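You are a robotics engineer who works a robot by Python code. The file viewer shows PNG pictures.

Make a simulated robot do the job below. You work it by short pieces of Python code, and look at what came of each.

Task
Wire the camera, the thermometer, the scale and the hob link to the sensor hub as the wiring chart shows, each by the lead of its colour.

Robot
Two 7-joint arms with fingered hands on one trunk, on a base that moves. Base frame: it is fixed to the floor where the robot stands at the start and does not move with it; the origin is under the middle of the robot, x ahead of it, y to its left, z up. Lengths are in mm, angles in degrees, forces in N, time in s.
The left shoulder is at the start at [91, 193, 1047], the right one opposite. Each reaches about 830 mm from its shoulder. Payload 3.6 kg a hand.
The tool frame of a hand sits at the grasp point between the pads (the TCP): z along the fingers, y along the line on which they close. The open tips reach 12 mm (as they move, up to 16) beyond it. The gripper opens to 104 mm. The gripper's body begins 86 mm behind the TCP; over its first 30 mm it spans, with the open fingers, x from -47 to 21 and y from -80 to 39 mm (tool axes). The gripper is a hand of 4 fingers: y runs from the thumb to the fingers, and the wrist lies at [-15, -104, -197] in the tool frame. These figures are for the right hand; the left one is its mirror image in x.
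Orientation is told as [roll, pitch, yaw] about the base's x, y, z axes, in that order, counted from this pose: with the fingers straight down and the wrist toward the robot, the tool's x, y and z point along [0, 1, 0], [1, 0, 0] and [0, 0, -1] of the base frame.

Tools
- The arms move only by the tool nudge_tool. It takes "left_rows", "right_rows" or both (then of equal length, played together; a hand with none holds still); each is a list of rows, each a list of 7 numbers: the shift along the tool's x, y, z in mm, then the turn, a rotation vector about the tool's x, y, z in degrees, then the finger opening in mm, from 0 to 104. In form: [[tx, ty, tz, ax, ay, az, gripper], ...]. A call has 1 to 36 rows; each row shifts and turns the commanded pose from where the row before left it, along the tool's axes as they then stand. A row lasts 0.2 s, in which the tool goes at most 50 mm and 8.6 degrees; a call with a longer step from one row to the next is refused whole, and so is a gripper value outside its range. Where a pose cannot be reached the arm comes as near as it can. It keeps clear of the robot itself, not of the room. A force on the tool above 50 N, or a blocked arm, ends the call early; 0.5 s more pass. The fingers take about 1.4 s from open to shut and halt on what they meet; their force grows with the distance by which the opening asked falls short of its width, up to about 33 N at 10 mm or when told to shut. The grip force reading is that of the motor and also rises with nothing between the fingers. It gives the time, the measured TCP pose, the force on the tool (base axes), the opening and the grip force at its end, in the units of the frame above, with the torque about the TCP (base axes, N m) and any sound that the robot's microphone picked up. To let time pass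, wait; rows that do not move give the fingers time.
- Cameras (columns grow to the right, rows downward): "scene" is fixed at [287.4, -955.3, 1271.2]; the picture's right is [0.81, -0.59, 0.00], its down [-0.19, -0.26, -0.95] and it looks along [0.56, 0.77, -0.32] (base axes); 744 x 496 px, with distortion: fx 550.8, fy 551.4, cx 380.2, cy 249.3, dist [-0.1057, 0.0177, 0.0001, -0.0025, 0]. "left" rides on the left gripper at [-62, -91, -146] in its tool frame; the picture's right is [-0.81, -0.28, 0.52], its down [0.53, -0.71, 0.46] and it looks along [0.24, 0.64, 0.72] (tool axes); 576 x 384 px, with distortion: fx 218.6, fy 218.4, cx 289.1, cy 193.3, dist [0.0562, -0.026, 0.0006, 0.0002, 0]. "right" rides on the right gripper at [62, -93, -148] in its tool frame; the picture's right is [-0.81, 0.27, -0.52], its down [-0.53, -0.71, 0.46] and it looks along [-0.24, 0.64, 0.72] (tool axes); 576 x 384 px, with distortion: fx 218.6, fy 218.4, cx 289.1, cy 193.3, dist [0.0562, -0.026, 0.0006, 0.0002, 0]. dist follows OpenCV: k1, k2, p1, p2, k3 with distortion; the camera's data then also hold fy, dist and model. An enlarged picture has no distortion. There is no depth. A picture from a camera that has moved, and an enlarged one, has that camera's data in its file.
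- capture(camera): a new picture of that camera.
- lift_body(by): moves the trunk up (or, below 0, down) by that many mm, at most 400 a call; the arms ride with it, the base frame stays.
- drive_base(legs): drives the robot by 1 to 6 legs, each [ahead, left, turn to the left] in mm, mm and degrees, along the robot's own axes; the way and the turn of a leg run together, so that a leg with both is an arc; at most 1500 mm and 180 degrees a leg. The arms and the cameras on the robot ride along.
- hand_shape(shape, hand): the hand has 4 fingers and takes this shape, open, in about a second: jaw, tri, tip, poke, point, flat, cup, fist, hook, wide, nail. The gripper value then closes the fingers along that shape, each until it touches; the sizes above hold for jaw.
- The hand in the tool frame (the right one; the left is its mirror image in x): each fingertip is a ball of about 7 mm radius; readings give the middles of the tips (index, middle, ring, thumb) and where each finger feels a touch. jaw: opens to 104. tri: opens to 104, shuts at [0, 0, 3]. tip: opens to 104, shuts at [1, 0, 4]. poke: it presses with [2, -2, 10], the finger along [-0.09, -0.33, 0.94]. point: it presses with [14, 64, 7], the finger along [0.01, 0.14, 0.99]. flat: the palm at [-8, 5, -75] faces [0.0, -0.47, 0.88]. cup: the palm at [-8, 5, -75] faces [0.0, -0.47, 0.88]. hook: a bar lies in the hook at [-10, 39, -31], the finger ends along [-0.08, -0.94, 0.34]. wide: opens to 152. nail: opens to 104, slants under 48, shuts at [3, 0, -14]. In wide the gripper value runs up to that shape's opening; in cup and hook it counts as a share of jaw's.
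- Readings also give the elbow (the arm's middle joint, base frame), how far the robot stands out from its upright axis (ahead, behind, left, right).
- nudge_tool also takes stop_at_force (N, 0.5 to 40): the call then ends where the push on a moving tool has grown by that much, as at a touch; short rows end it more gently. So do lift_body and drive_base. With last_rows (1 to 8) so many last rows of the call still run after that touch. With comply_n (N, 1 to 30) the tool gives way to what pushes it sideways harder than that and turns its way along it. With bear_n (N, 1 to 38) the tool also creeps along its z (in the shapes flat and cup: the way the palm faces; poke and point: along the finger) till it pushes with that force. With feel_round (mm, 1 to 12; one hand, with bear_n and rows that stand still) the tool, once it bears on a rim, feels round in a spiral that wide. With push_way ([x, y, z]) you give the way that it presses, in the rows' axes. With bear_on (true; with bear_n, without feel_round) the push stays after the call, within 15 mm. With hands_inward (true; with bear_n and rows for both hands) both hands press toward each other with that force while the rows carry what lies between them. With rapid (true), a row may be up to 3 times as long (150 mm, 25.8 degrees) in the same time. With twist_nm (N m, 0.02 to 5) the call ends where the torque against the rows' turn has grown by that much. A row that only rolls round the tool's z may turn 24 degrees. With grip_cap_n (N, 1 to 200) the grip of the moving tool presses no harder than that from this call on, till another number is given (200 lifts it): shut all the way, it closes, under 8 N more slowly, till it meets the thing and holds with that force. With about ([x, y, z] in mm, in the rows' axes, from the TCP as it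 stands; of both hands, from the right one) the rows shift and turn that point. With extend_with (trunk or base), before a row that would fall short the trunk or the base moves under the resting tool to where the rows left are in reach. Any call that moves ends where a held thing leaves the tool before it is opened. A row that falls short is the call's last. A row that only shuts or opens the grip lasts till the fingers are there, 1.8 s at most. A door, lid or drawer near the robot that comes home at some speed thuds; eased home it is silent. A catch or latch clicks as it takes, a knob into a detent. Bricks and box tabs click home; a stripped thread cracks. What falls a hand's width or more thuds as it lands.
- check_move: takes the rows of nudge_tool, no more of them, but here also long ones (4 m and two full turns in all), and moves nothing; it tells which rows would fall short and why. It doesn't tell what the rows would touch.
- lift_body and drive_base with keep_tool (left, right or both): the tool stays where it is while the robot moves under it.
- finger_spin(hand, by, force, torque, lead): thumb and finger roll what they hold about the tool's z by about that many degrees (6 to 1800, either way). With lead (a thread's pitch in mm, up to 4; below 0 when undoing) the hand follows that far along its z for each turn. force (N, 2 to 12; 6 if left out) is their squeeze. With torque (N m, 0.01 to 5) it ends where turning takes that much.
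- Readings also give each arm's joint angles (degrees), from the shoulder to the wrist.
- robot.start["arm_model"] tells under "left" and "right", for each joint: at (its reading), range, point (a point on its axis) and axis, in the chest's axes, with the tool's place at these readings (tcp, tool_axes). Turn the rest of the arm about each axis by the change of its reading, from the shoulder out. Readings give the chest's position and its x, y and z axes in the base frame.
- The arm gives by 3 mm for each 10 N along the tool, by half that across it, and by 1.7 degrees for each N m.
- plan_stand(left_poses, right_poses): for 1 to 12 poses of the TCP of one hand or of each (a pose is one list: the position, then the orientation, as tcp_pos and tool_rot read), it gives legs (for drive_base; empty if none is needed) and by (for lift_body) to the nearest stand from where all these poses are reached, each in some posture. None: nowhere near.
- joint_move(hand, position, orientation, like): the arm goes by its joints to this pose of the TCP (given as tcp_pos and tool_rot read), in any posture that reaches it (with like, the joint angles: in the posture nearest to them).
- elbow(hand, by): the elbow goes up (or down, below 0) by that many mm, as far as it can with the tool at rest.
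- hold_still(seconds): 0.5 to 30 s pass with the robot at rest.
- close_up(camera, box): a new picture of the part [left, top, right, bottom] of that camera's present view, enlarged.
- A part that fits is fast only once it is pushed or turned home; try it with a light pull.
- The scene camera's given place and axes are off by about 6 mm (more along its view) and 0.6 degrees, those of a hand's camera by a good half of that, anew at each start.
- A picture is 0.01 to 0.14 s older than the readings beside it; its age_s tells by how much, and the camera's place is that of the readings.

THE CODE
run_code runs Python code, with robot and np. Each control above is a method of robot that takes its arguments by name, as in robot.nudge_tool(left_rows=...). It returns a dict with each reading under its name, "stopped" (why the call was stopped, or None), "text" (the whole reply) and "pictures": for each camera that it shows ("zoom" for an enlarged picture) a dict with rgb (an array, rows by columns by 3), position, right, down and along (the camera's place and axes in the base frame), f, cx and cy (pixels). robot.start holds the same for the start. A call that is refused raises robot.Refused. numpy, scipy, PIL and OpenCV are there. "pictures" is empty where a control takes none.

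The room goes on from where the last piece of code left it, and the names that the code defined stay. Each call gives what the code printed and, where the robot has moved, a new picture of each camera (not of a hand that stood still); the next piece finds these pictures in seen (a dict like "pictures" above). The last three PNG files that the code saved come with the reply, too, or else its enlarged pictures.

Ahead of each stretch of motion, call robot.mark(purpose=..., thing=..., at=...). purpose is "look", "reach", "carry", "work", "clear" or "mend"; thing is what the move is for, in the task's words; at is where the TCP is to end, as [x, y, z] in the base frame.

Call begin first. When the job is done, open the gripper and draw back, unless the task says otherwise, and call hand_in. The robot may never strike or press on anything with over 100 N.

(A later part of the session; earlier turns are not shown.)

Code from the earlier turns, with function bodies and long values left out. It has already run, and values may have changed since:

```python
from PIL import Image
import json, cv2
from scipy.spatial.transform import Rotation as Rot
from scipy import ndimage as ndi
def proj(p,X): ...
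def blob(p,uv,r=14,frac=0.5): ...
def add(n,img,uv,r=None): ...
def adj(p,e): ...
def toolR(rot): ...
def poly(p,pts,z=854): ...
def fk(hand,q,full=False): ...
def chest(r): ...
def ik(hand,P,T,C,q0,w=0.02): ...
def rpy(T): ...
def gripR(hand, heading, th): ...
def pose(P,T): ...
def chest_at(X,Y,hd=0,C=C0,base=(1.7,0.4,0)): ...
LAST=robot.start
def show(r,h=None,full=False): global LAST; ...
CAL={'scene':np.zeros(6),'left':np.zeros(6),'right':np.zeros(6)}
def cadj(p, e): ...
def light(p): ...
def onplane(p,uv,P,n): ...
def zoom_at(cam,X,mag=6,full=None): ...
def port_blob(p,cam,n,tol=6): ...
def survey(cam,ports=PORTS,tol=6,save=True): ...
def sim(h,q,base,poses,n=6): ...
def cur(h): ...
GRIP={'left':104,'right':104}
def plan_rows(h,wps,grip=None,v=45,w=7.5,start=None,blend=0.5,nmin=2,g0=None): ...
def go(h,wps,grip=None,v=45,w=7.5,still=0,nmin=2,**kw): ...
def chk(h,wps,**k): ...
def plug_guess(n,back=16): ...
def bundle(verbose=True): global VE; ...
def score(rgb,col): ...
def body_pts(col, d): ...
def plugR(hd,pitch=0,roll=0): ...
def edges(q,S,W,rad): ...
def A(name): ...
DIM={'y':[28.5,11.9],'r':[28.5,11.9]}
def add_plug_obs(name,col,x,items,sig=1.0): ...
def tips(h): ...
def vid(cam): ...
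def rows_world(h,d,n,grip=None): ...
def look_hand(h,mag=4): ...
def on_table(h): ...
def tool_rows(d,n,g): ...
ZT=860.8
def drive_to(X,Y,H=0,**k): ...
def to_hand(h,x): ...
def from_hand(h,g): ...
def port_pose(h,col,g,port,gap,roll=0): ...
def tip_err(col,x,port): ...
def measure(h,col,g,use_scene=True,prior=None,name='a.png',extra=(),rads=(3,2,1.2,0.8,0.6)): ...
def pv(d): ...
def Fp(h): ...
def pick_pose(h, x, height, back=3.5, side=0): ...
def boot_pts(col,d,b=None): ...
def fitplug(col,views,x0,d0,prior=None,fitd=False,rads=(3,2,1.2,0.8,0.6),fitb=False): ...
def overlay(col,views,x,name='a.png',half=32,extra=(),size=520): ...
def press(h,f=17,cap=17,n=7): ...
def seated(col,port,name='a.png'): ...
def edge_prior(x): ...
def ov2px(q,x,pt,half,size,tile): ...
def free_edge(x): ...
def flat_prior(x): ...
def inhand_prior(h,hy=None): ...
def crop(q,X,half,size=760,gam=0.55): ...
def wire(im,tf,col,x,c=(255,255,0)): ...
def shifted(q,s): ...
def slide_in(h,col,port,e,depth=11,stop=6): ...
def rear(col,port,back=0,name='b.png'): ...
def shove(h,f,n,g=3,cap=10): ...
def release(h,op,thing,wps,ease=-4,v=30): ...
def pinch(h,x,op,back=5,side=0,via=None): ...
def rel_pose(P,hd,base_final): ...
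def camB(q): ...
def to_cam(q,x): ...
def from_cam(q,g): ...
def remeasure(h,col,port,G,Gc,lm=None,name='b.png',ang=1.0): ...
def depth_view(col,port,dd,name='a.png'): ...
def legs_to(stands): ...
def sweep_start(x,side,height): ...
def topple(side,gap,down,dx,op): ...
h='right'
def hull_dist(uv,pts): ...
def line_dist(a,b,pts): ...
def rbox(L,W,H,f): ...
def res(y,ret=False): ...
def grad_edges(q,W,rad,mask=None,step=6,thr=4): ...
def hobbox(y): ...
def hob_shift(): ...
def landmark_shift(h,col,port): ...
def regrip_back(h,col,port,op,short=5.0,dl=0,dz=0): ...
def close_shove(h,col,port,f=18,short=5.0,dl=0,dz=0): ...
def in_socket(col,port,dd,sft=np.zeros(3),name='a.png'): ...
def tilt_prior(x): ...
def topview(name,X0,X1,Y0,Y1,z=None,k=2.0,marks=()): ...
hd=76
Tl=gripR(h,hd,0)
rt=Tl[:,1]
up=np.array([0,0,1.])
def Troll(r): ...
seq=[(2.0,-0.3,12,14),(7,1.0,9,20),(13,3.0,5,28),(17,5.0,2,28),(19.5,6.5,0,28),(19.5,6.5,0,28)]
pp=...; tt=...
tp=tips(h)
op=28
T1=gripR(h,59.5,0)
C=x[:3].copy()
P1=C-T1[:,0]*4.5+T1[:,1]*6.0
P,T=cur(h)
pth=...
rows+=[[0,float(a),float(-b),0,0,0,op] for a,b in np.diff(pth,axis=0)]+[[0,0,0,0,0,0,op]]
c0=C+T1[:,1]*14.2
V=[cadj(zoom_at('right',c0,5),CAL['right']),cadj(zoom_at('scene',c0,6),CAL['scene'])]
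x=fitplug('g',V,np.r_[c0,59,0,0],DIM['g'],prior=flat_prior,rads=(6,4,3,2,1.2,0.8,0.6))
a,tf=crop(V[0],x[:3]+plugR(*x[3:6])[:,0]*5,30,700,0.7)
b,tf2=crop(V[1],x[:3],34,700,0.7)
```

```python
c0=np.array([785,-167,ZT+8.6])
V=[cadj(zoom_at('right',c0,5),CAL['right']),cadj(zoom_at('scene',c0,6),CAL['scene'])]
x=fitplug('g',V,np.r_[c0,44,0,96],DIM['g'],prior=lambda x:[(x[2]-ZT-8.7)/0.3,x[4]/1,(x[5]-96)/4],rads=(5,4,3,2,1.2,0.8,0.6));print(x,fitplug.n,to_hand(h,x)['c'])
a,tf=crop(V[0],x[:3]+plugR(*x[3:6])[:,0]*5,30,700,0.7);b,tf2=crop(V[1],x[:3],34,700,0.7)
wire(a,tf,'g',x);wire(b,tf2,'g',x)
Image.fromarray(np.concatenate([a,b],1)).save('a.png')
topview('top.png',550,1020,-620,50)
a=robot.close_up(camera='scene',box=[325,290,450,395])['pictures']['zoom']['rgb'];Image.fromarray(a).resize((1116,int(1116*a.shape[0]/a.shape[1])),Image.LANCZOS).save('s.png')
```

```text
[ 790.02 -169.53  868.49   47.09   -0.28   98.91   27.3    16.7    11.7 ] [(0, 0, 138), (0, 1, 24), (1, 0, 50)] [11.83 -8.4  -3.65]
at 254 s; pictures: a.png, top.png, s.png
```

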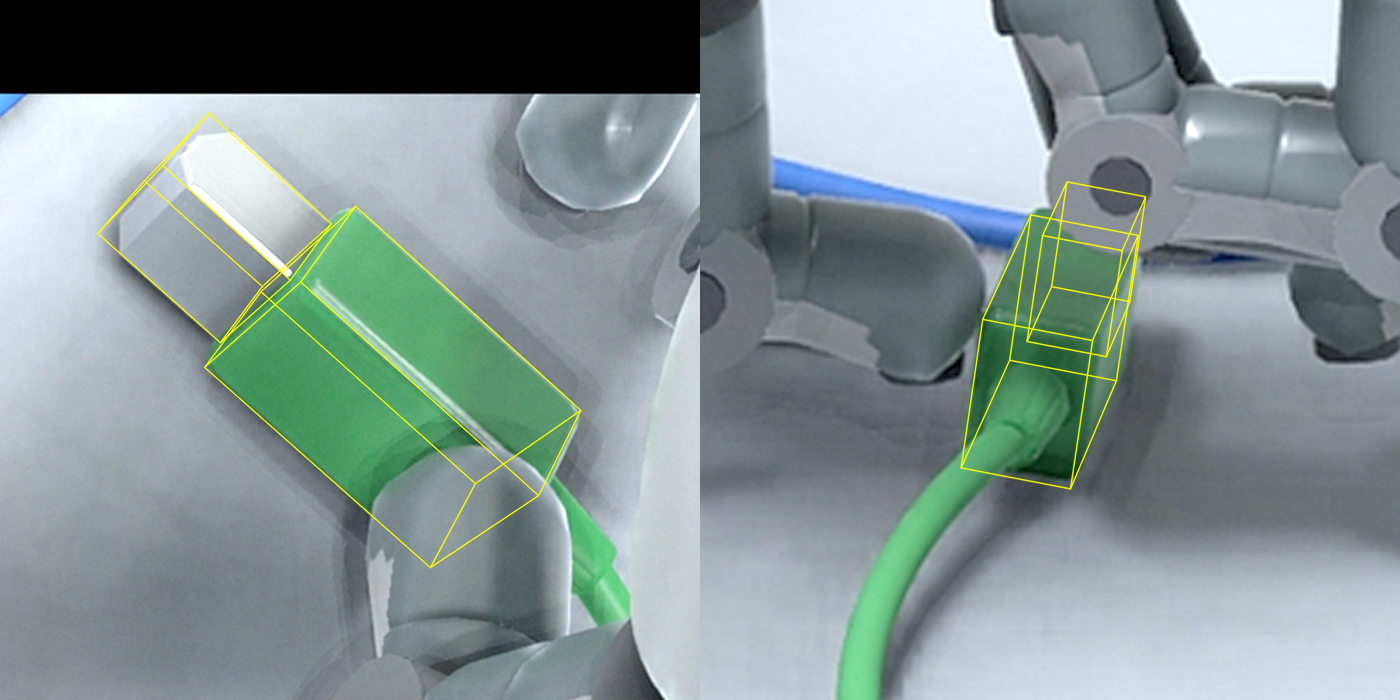

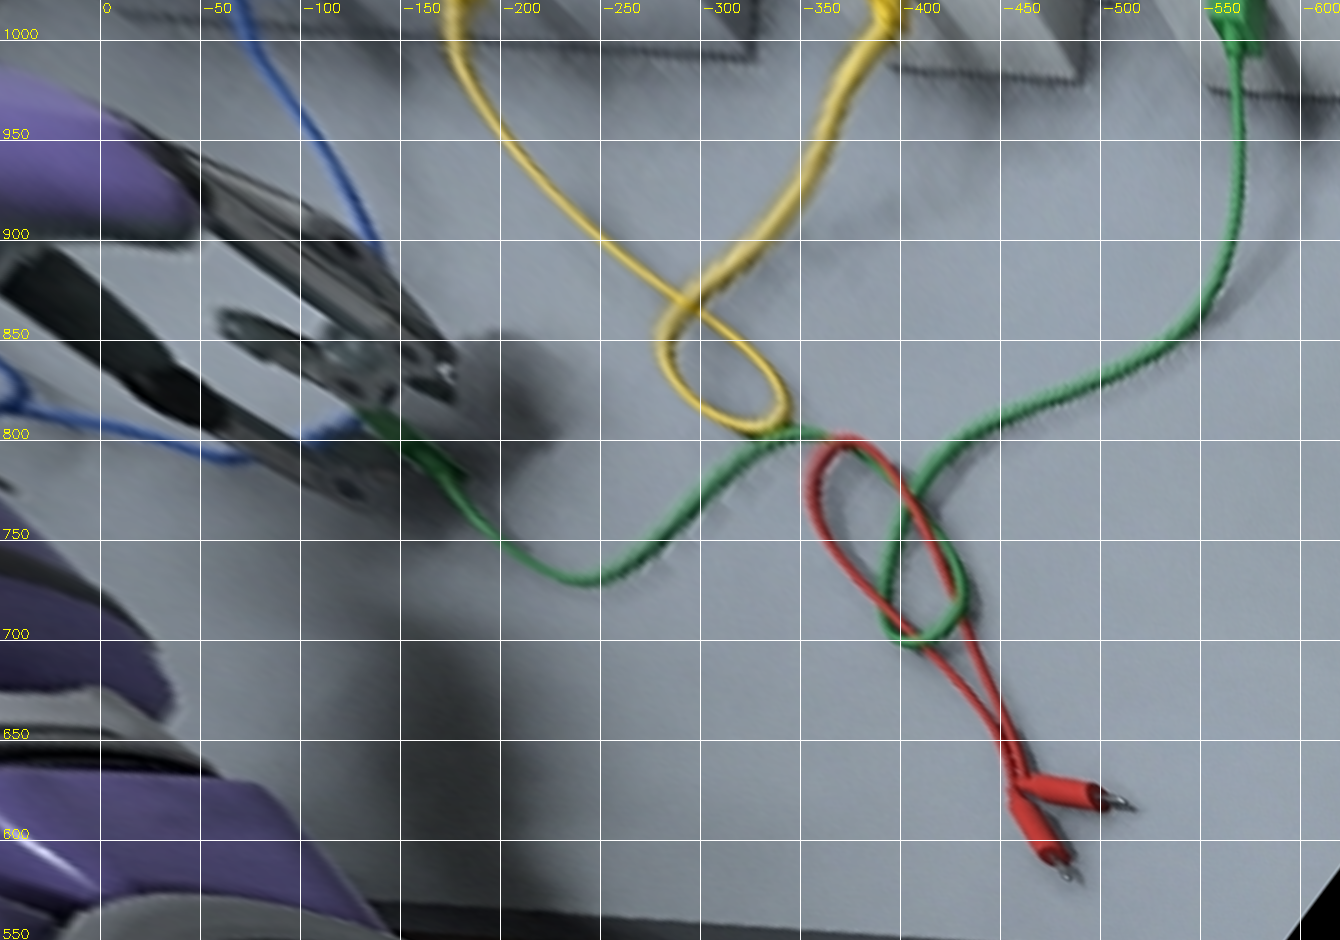

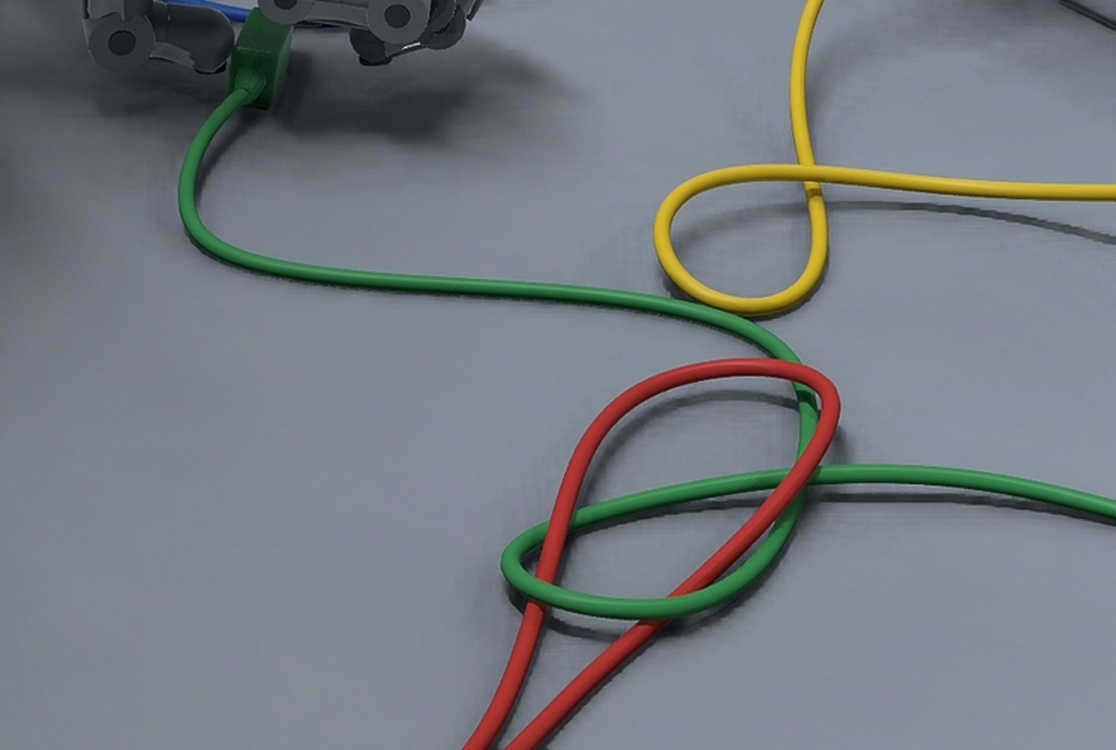

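```python
T1=gripR(h,47,0);C=x[:3].copy()-T1[:,1]*1.3;P1=C-T1[:,0]*0.5-T1[:,1]*(12.8-5.85-2.5);P1[2]=859.3;P,T=cur(h)
robot.mark(purpose='mend',thing='green lead',at=[float(v) for v in P1])
go(h,[(P1,T1)],grip=28,v=7,w=5,still=1)
V=[cadj(zoom_at('right',C,5),CAL['right']),cadj(zoom_at('scene',C,6),CAL['scene'])]
x=fitplug('g',V,np.r_[C,47,0,90],DIM['g'],prior=edge_prior,rads=(5,4,3,2,1.2,0.8,0.6));print(x,fitplug.n,to_hand(h,x)['c'])
a,tf=crop(V[0],x[:3]+plugR(*x[3:6])[:,0]*5,30,700,0.7);b,tf2=crop(V[1],x[:3],34,700,0.7)
wire(a,tf,'g',x);wire(b,tf2,'g',x)
Image.fromarray(np.concatenate([a,b],1)).save('a.png')
```

```text
t 255.1 stopped None base [397.5, 13.0, -0.7]
right tcp [785.5, -165.4, 860.1] rot [-0.1, 0.0, -43.1] F [0.1, -1.0, 0.2] T [-0.01, 0.0, -0.03] w 28.7 gf 0.1
  q [20.6, 10.2, -22.8, 127.6, -25.5, -105.4, 56.1] elbow [467.7, -223.9, 924.5] tips [[2.0, 20.5, -13.7], [-8.9, -3.7, -47.0], [-25.4, -7.3, -55.2], [1.7, -22.1, -15.0]]
  | right joints allow a turn about the tool's z of: [40.0, -290.0]
[ 789.62 -168.57  869.11   43.89    0.     89.91   27.3    16.7    11.7 ] [(0, 0, 112), (1, 0, 42)] [ 0.48  5.17 -9.01]
at 255 s; pictures: scene, right, a.png
```

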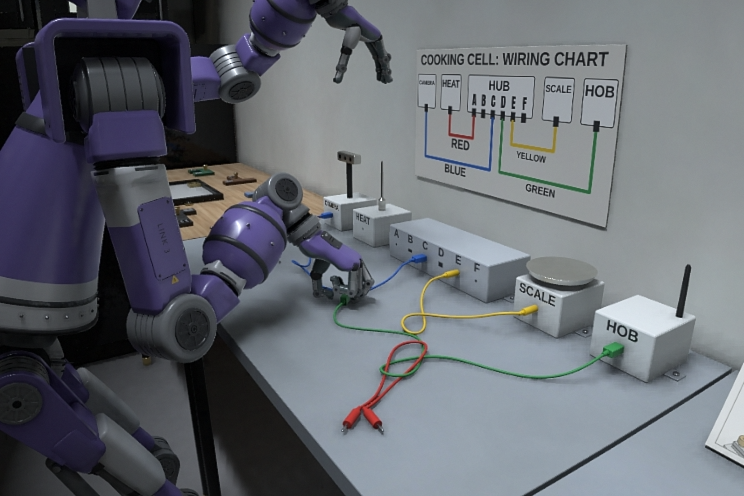

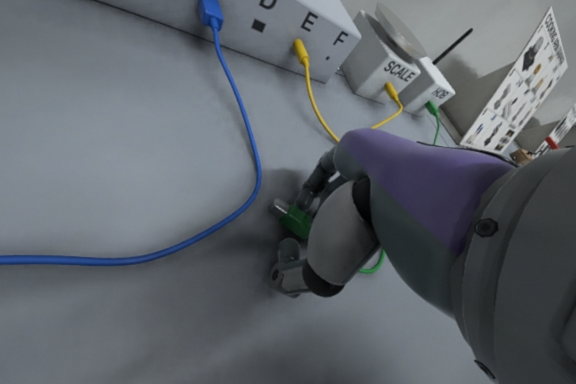

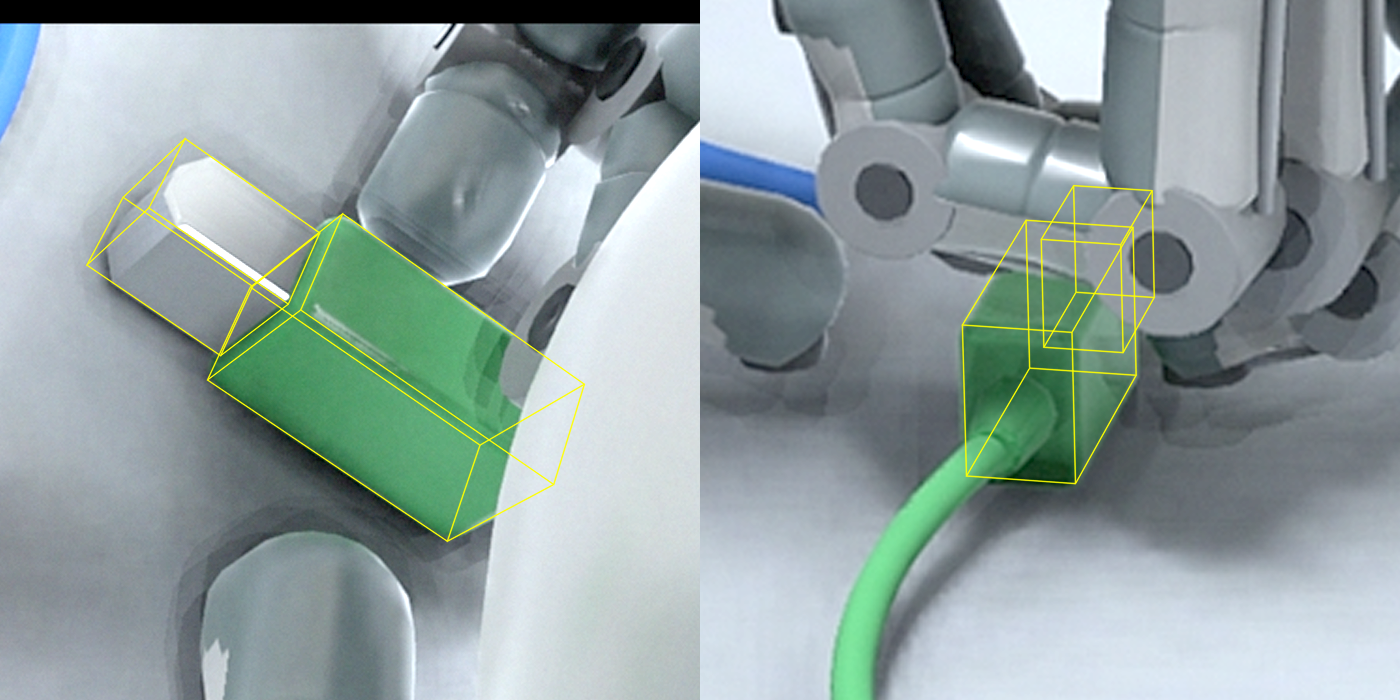

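```python
P,T=cur(h);robot.mark(purpose='work',thing='green lead',at=[float(v) for v in P+T@np.array([0,-28,-7])])
rows=tool_rows([0,-2.2,0.4],1,op)+tool_rows([0,-12,-7.7],3,op)+tool_rows([0,-7,0.5],2,op)+tool_rows([0,-7,3.6],2,op)+[[0,0,0,0,0,0,op]]*2+tool_rows([0,0,-4.5],2,op)+[[0,0,0,0,0,0,op]]
show(robot.nudge_tool(right_rows=rows),h)
c0=x[:3]-T[:,1]*14.2;c0[2]=ZT+5.85
V=[cadj(zoom_at('right',c0,5),CAL['right']),cadj(zoom_at('scene',c0,6),CAL['scene'])]
x=fitplug('g',V,np.r_[c0,47,0,2],DIM['g'],prior=tilt_prior,rads=(6,4,3,2,1.2,0.8,0.6));print(x,fitplug.n,to_hand(h,x)['c'])
a,tf=crop(V[0],x[:3]+plugR(*x[3:6])[:,0]*5,30,700,0.7);b,tf2=crop(V[1],x[:3],34,700,0.7)
wire(a,tf,'g',x);wire(b,tf2,'g',x)
Image.fromarray(np.concatenate([a,b],1)).save('a.png')
```

```text
t 257.7 stopped None base [397.5, 13.0, -0.7]
right tcp [765.1, -146.4, 864.7] rot [-0.1, 0.0, -43.1] F [-1.2, -0.5, -0.1] T [0.03, 0.01, 0.0] w 28.7 gf 0.0
  q [18.7, 8.7, -26.4, 130.9, -29.5, -108.1, 56.6] elbow [456.9, -213.4, 928.0] tips [[2.2, 22.8, -13.4], [-8.9, -3.7, -47.0], [-25.4, -7.3, -55.2], [1.7, -22.1, -15.0]]
  | right joints allow a turn about the tool's z of: [20.0, -300.0]
[ 774.48 -156.63  869.2    15.92    0.07   31.37   27.3    16.7    11.7 ] [(0, 0, 36), (0, 1, 1), (1, 0, 9)] [-1.07 13.84 -4.5 ]
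at 258 s; pictures: scene, right, a.png
```

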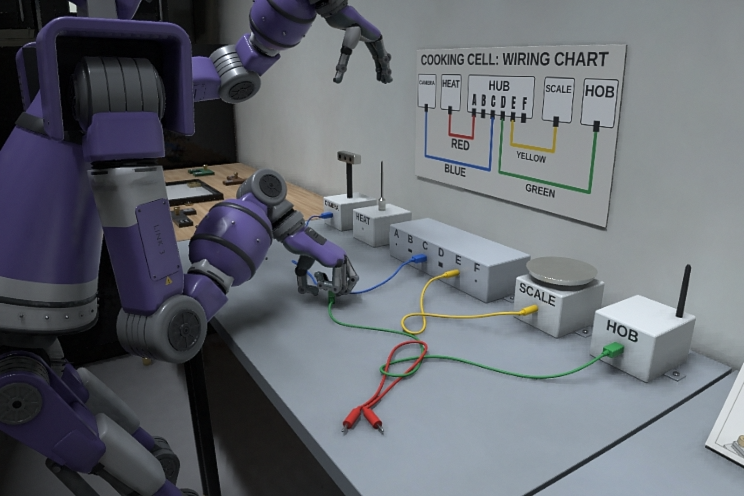

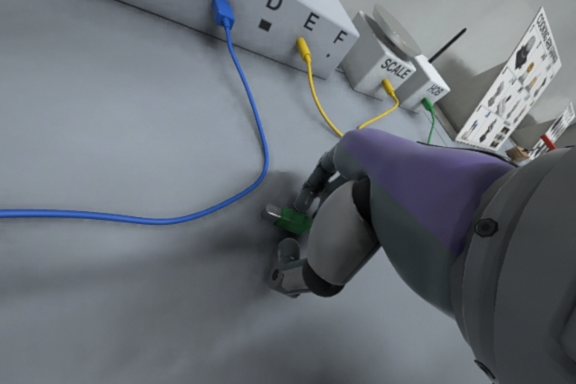

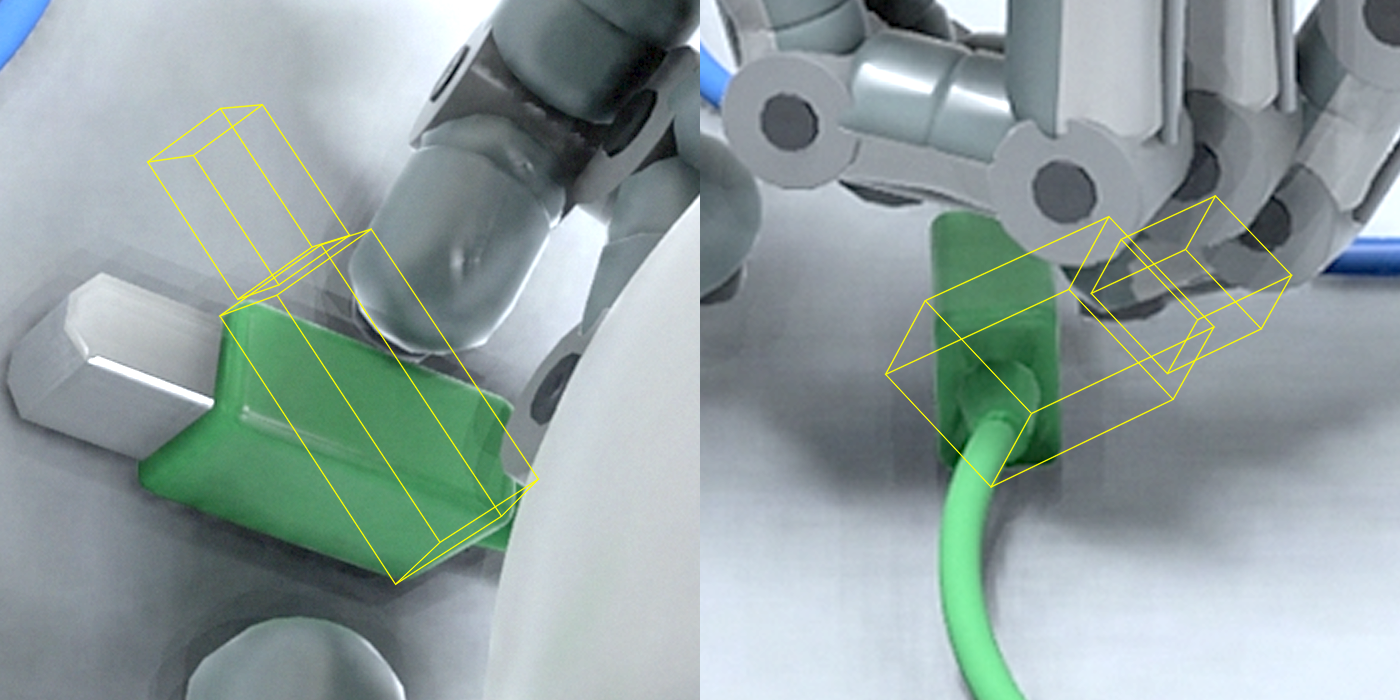

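```python
def look_plug(c0,hd,roll,prior,rads=(5,4,3,2,1.2,0.8,0.6),name='a.png'):
    global V
    V=[cadj(zoom_at('right',c0,5),CAL['right']),cadj(zoom_at('scene',c0,6),CAL['scene'])]
    x=fitplug('g',V,np.r_[c0,hd,0,roll],DIM['g'],prior=prior,rads=rads);print(x[:6],fitplug.n,'in hand',to_hand(h,x)['c'])
    a,tf=crop(V[0],x[:3]+plugR(*x[3:6])[:,0]*5,30,700,0.7);b,tf2=crop(V[1],x[:3],34,700,0.7)
    wire(a,tf,'g',x);wire(b,tf2,'g',x)
    for t_ in tips(h)[[0,3]]:
        for im,t in((a,tf),(b,tf2)): cv2.drawMarker(im,tuple(int(v) for v in t(t_)[0]),(255,0,0),0,10)
    Image.fromarray(np.concatenate([a,b],1)).save(name);return x
x=look_plug(np.array([770,-153,ZT+8.35]),59,90,edge_prior)
print(LAST['chest position'],[ (j['range']) for j in robot.start['arm_model']['right']['joints']] if 'joints' in robot.start['arm_model']['right'] else robot.start['arm_model']['right'])
```

```text
[ 771.55 -149.48  869.13   59.8     0.01   89.9 ] [(0, 0, 127), (0, 1, 4), (1, 0, 15)] in hand [ 2.15  6.81 -4.43]
[430.1, 14.2, 1242.7] {'at': [42.19, 106.75, 33.82, 101.54, 104.57, -89.45, 20.44], 'range': [[-66.0, 170.0], [-23.0, 147.0], [-147.0, 147.0], [2.0, 144.0], [-164.0, 164.0], [-115.0, 115.0], [-172.0, 172.0]], 'point': [[20.0, -124.6, 0.0], [20.0, -192.6, 0.0], [1.9, -282.2, 20.0], [-32.9, -486.7, 94.4], [-10.1, -481.0, 188.2], [46.9, -412.7, 362.6], [99.4, -412.7, 346.1]], 'axis': [[0.0, -1.0, 0.0], [-0.7409, 0.0, -0.6716], [-0.1935, -0.9576, 0.2135], [-0.9467, 0.2394, 0.2156], [0.2911, 0.3487, 0.8909], [0.1045, -0.9372, 0.3327], [0.9537, -0.0004, -0.3007]], 'slides': [False, False, False, False, False, False, False], 'tcp': [246.5, -397.8, 262.7], 'tool_axes': [[0.0005, 1.0, 0.0003], [0.8141, -0.0006, 0.5807], [0.5807, 0.0, -0.8141]]}
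at 262 s; pictures: a.png
```

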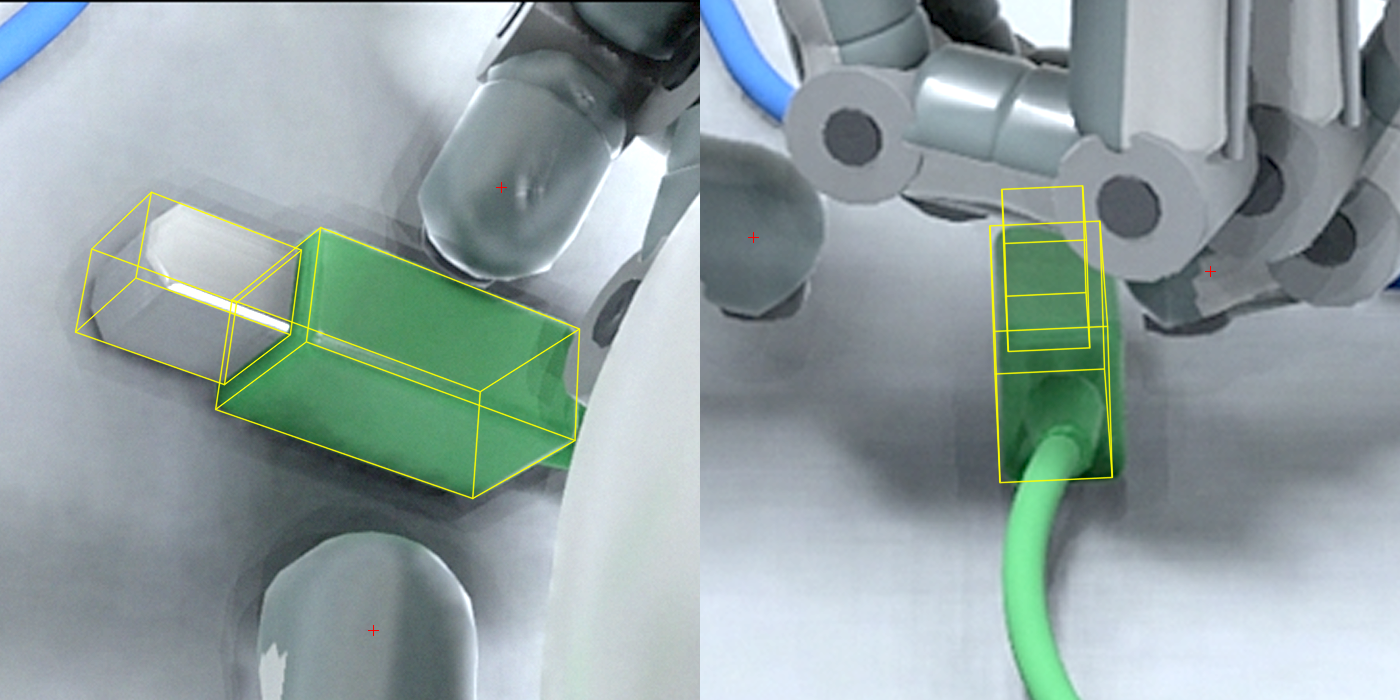

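```python
T1=gripR(h,60,0);C=x[:3].copy()+T1[:,1]*0.5;P1=C-T1[:,0]*4.0-T1[:,1]*7.3;P1[2]=858.3;P,T=cur(h)
robot.mark(purpose='work',thing='green lead',at=[float(v) for v in P1-T1[:,1]*21+[0,0,8]])
rows=plan_rows(h,[(P1+[0,0,4],gripR(h,56,0)),(P1,T1)],grip=op,v=7,w=6,blend=0.3)
rows+=tool_rows([0,-4.5,0],2,op)+tool_rows([0,-16.5,-8.0],6,op)+[[0,0,0,0,0,0,op]]
show(robot.nudge_tool(right_rows=rows),h)
P,T=cur(h);c0=P+T@np.array([4,6,-4]);c0[2]=ZT+9
x=look_plug(c0,60,55,tilt_prior)
```

```text
t 264.8 stopped None base [397.5, 13.0, -0.7]
right tcp [745.4, -139.3, 866.5] rot [0.2, 0.0, -30.3] F [-0.2, -0.9, 0.0] T [-0.01, 0.01, -0.02] w 28.7 gf 0.0
  q [14.2, 14.5, -27.6, 137.1, -23.0, -103.0, 51.4] elbow [431.9, -241.5, 931.2] tips [[2.2, 22.8, -13.4], [-8.9, -3.7, -47.0], [-25.4, -7.3, -55.2], [1.7, -22.1, -15.0]]
  | right joints allow a turn about the tool's z of: [30.0, -310.0]
[ 754.75 -142.61  870.36   72.96   -0.79   37.72] [(0, 0, 102), (1, 0, 13)] in hand [ 1.87  9.75 -3.85]
at 266 s; pictures: scene, right, a.png
```

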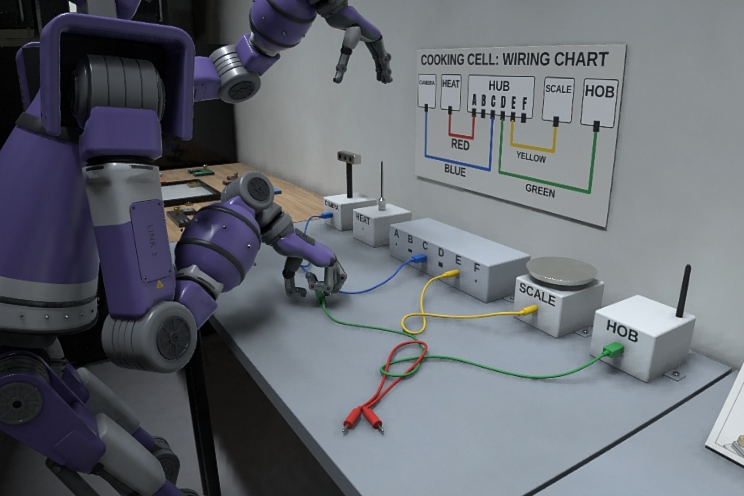

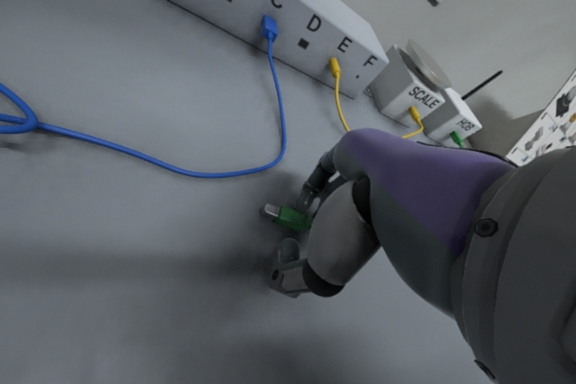

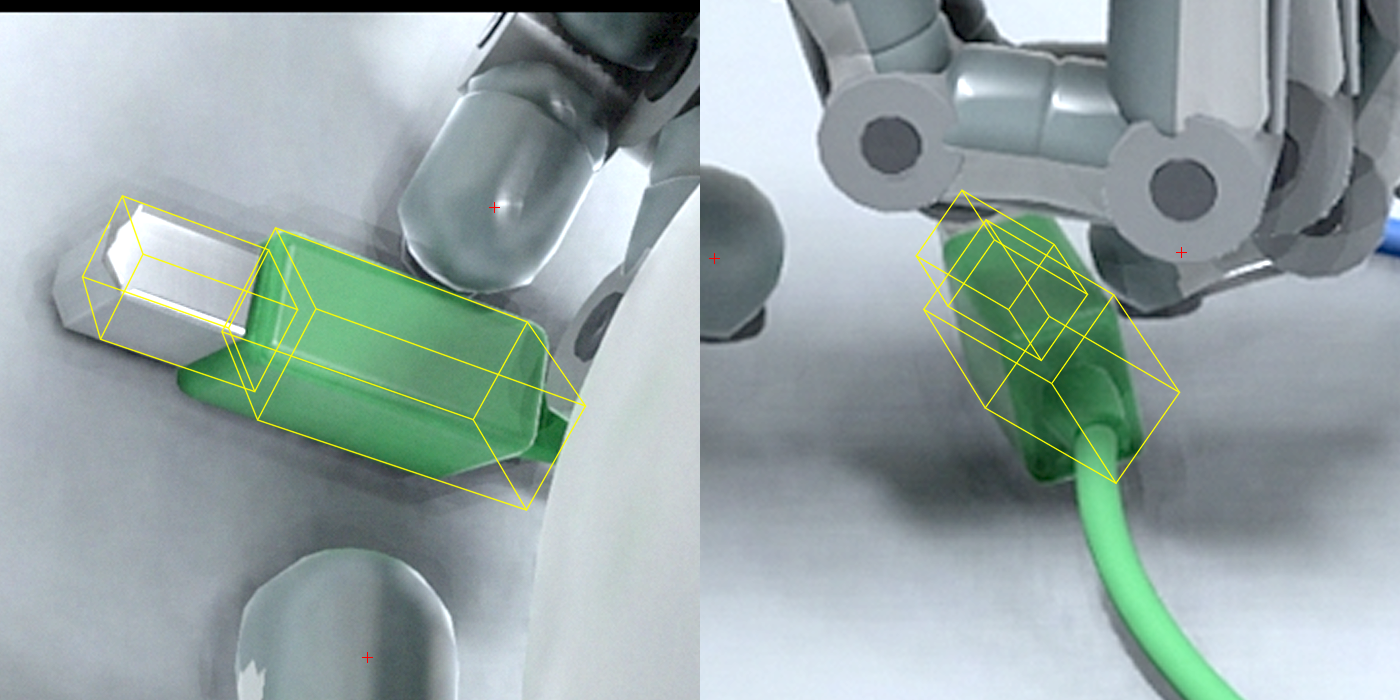

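```python
def trace(q,col,start,dirn,z=None,n=14,step=8):
    S=score(q['rgb'],col);p=np.array(start,float);d=np.array(dirn,float);out=[]
    for i in range(n):
        zz=z(i*step) if callable(z) else z
        p=p+d*step;p[2]=zz;nrm=np.array([d[1],-d[0],0]);k=np.arange(-9,9.01,0.25)
        uv=proj(q,p+k[:,None]*nrm);pr=ndi.map_coordinates(S,[uv[:,1],uv[:,0]],order=1);w=np.clip(pr-0.15,0,None)
        if w.sum()<=0: break
        p=p+nrm*(k@w/w.sum());out.append(p.copy())
        if len(out)>1: d=out[-1]-out[-2];d[2]=0;d/=np.linalg.norm(d)
    return np.array(out)
q=cadj(zoom_at('scene',np.array([745,-190,ZT+4]),5),CAL['scene'])
a0=plugR(72)[:,0];st=np.array([753,-141,ZT+8.5])-a0*22
Wc=trace(q,'g',st,-a0,z=lambda s:ZT+2+5.5*max(0,1-s/50)**1.5,n=12);print(np.round(Wc,1))
im=q['rgb'].copy()
for p_ in proj(q,Wc): cv2.circle(im,tuple(np.round(p_).astype(int)),2,(255,0,0),-1)
Image.fromarray(im).resize((1116,744),Image.LANCZOS).save('s.png')
```

```text
[[ 743.9 -169.6  868.3]
 [ 740.7 -177.   867. ]
 [ 738.  -184.5  865.9]
 [ 736.  -192.3  864.9]
 [ 734.6 -200.2  864. ]
 [ 733.6 -208.1  863.3]
 [ 733.1 -216.1  862.8]
 [ 733.  -224.1  862.8]
 [ 734.1 -232.2  862.8]
 [ 736.8 -239.9  862.8]
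 [ 740.8 -246.9  862.8]
 [ 745.5 -253.5  862.8]]
at 268 s; pictures: s.png
```

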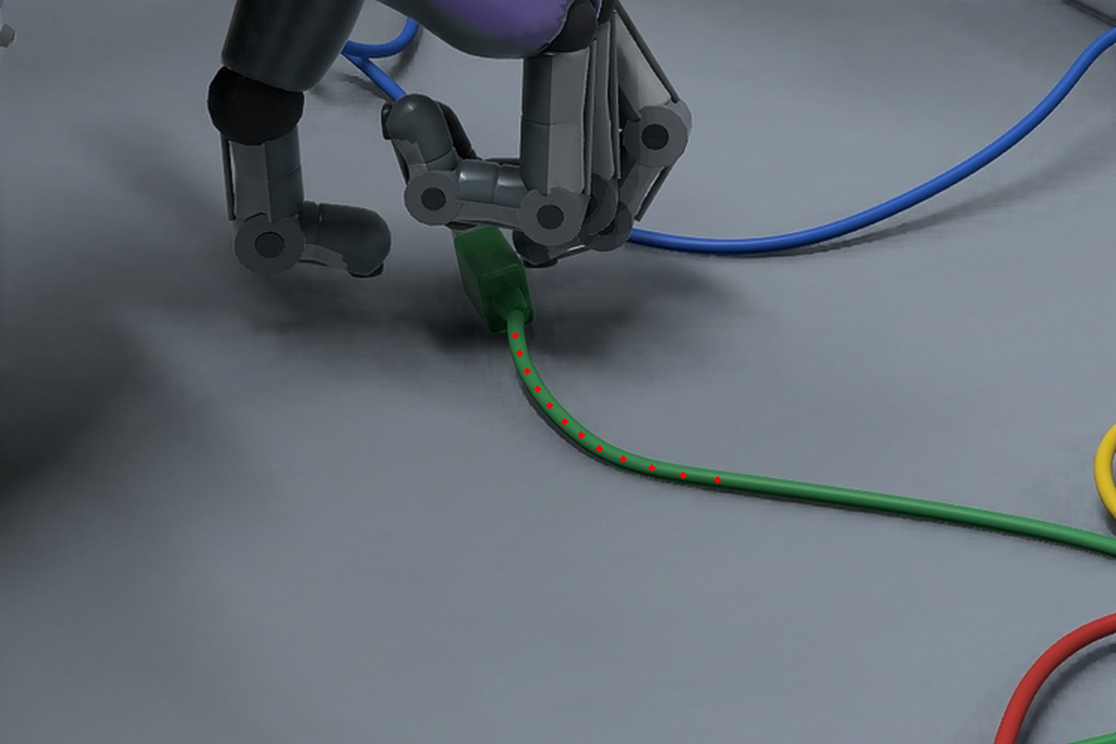

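```python
Q=np.array([735.2,-197,ZT+4]);T1=gripR(h,78,0);P1=Q-T1[:,0]*2.2-T1[:,1]*24.0;P1[2]=853.4+11;P,T=cur(h)
robot.mark(purpose='mend',thing='green lead',at=[float(v) for v in P1])
go(h,[(P-plugR(72)[:,0]*22+T[:,1]*2+[0,0,5],gripR(h,67,0)),(P1+[0,0,4],T1),(P1,T1)],v=16,w=6,still=1)
x=look_plug(np.array([755,-142,ZT+8.35]),72,90,edge_prior)
def cable_near(name='c.png'):
    tp=tips(h)[0];ims=[]
    for cam,mag in(('right',4),('scene',6)):
        q=cadj(zoom_at(cam,tp+cur(h)[1][:,0]*12,mag),CAL[cam]);a,tf=crop(q,tp+cur(h)[1][:,0]*12-[0,0,5],36,700,0.7)
        cv2.drawMarker(a,tuple(int(v) for v in tf(tp)[0]),(255,0,0),0,10)
        for zz,c_ in((2,(255,255,0)),(5,(0,255,255))):
            ln=np.array([[tp[0],tp[1],ZT+zz]])+np.arange(-10,31,10)[:,None]*cur(h)[1][:,0]
            for u in tf(ln): cv2.circle(a,tuple(int(v) for v in u),2,c_,-1)
        ims.append(a)
    Image.fromarray(np.concatenate(ims,1)).save(name)
cable_near()
```

```text
t 269.3 stopped None base [397.5, 13.0, -0.7]
right tcp [725.6, -176.6, 870.4] rot [0.1, -0.1, -17.2] F [-0.5, 0.1, 0.1] T [-0.01, -0.01, 0.04] w 28.7 gf 0.0
  q [6.7, 26.8, -18.3, 143.9, -6.7, -93.4, 45.3] elbow [400.2, -310.9, 955.0] tips [[2.2, 22.8, -13.4], [-8.9, -3.7, -47.0], [-25.4, -7.3, -55.2], [1.7, -22.1, -15.0]]
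  | right hand out of reach, approached as far as the arm can: row 4 (row 4: joint 4 at its end (1 is at the shoulder); short by 6.0 mm and 1.0 degrees)
  | right joints allow a turn about the tool's z of: [50.0, 0.0]
[ 756.04 -139.88  869.16   73.78    0.04   89.96] [(0, 0, 163), (0, 1, 38), (1, 0, 28)] in hand [44.08 18.22  1.35]
at 269 s; pictures: scene, right, a.png, c.png
```

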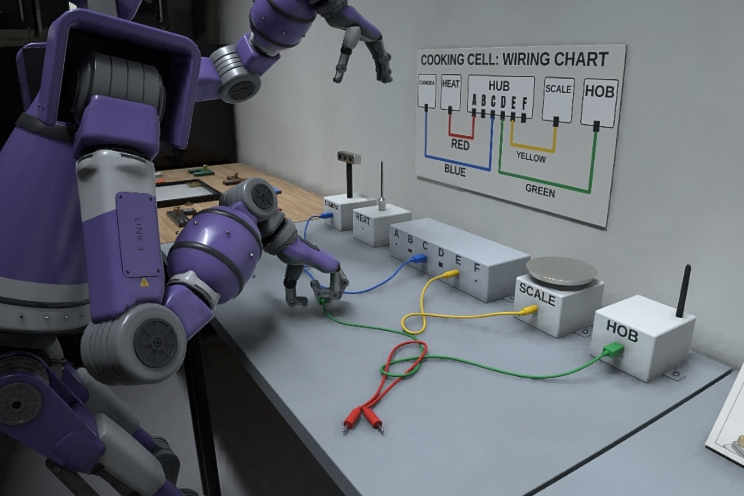

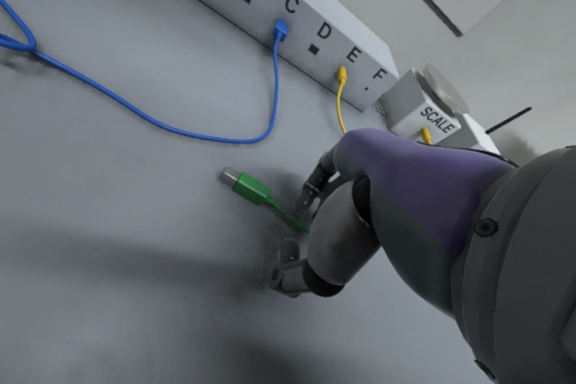

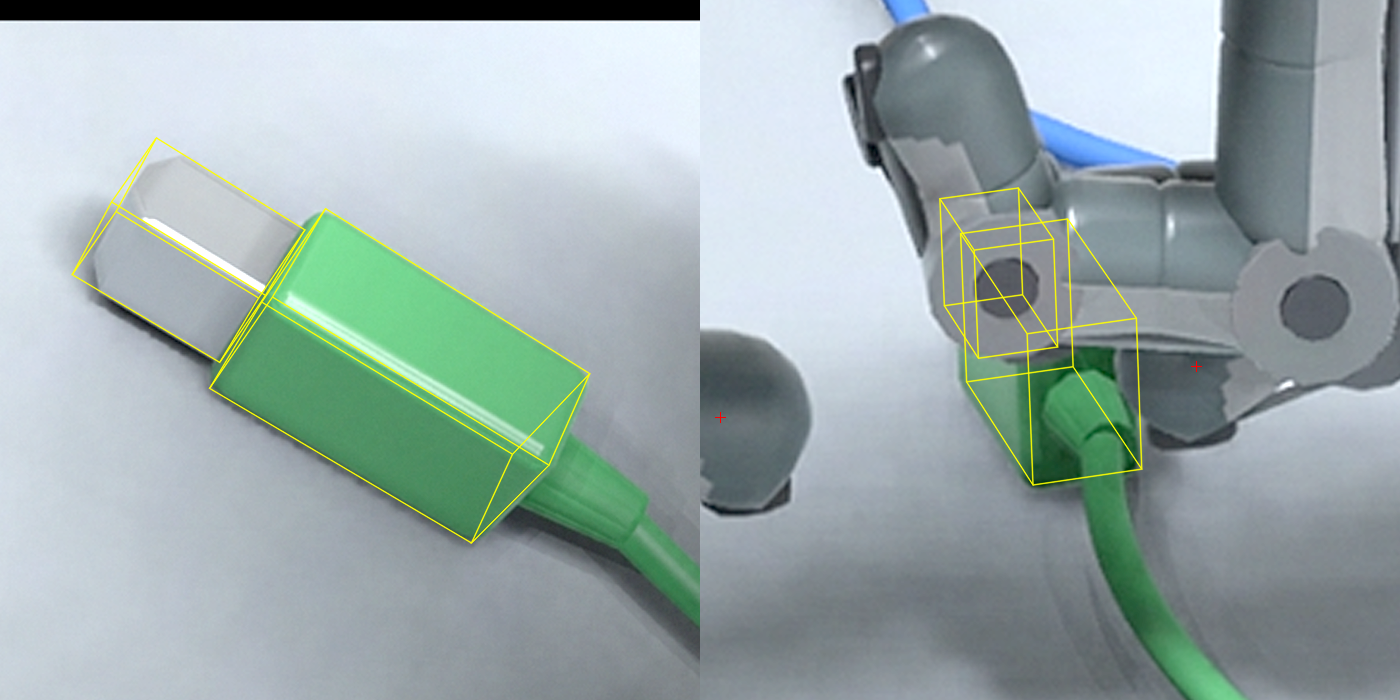

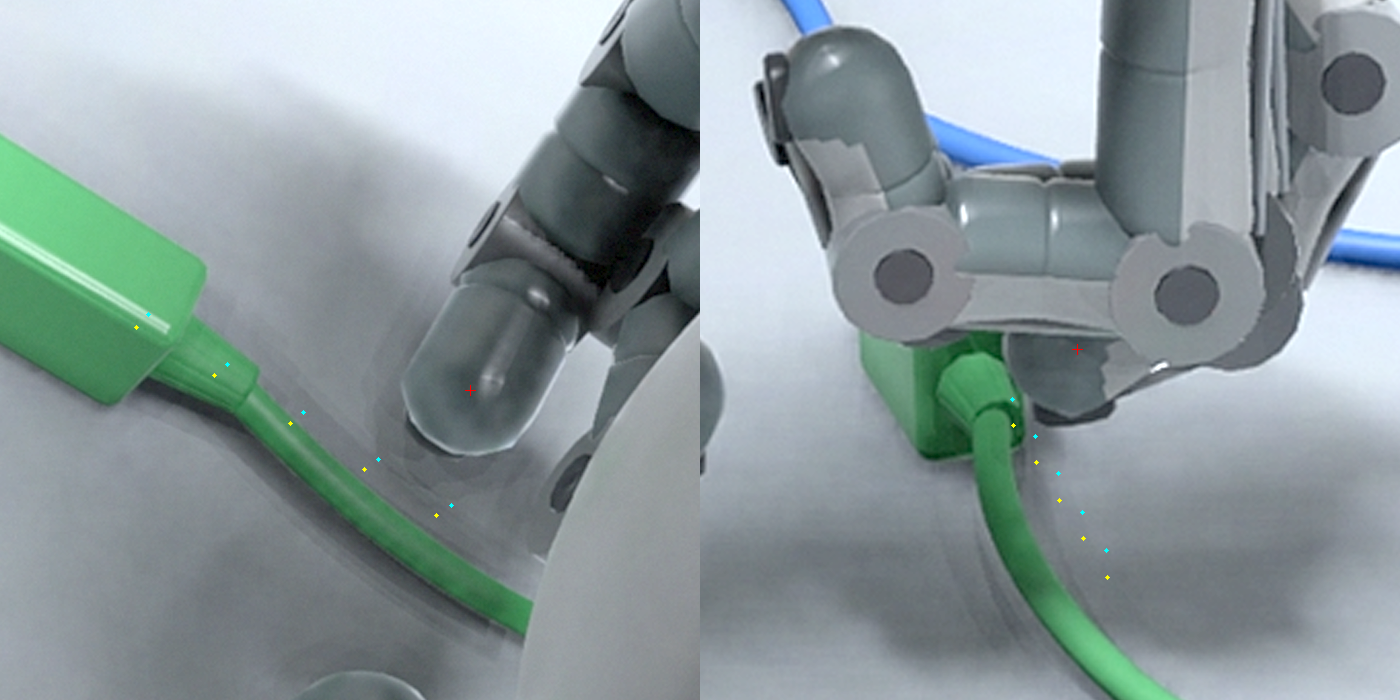

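```python
Q=np.array([735.9,-197,ZT+4]);T1=gripR(h,76,0);P1=Q-T1[:,0]*1.7+T1[:,1]*19.8;P1[2]=853.4+9.5
robot.mark(purpose='mend',thing='green lead',at=[float(v) for v in P1])
go(h,[(P1+[-3,2,6],T1),(P1,T1)],v=16,w=6,still=1)
def cable_near(name='c.png',k=3):
    tp=tips(h)[k];ims=[]
    for cam,mag in(('right',4),('scene',6)):
        q=cadj(zoom_at(cam,tp+cur(h)[1][:,0]*12,mag),CAL[cam]);a,tf=crop(q,tp+cur(h)[1][:,0]*12-[0,0,5],36,700,0.7)
        cv2.drawMarker(a,tuple(int(v) for v in tf(tp)[0]),(255,0,0),0,10)
        for zz,c_ in((2,(255,255,0)),(5,(0,255,255))):
            ln=np.array([[tp[0],tp[1],ZT+zz]])+np.arange(-10,31,10)[:,None]*cur(h)[1][:,0]
            for u in tf(ln): cv2.circle(a,tuple(int(v) for v in u),2,c_,-1)
        ims.append(a)
    Image.fromarray(np.concatenate(ims,1)).save(name)
cable_near()
```

```text
t 270.5 stopped None base [397.5, 13.0, -0.7]
right tcp [757.5, -204.5, 862.7] rot [0.2, 0.1, -13.9] F [0.0, -0.8, -0.2] T [0.01, 0.01, 0.01] w 28.7 gf 0.0
  q [9.2, 30.5, -12.5, 138.1, 2.8, -87.6, 41.6] elbow [416.4, -331.8, 965.7] tips [[2.2, 22.8, -13.4], [-8.9, -3.7, -47.0], [-25.4, -7.3, -55.2], [1.7, -22.1, -15.0]]
  | right joints allow a turn about the tool's z of: [70.0, -260.0]
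at 271 s; pictures: scene, right, c.png
```

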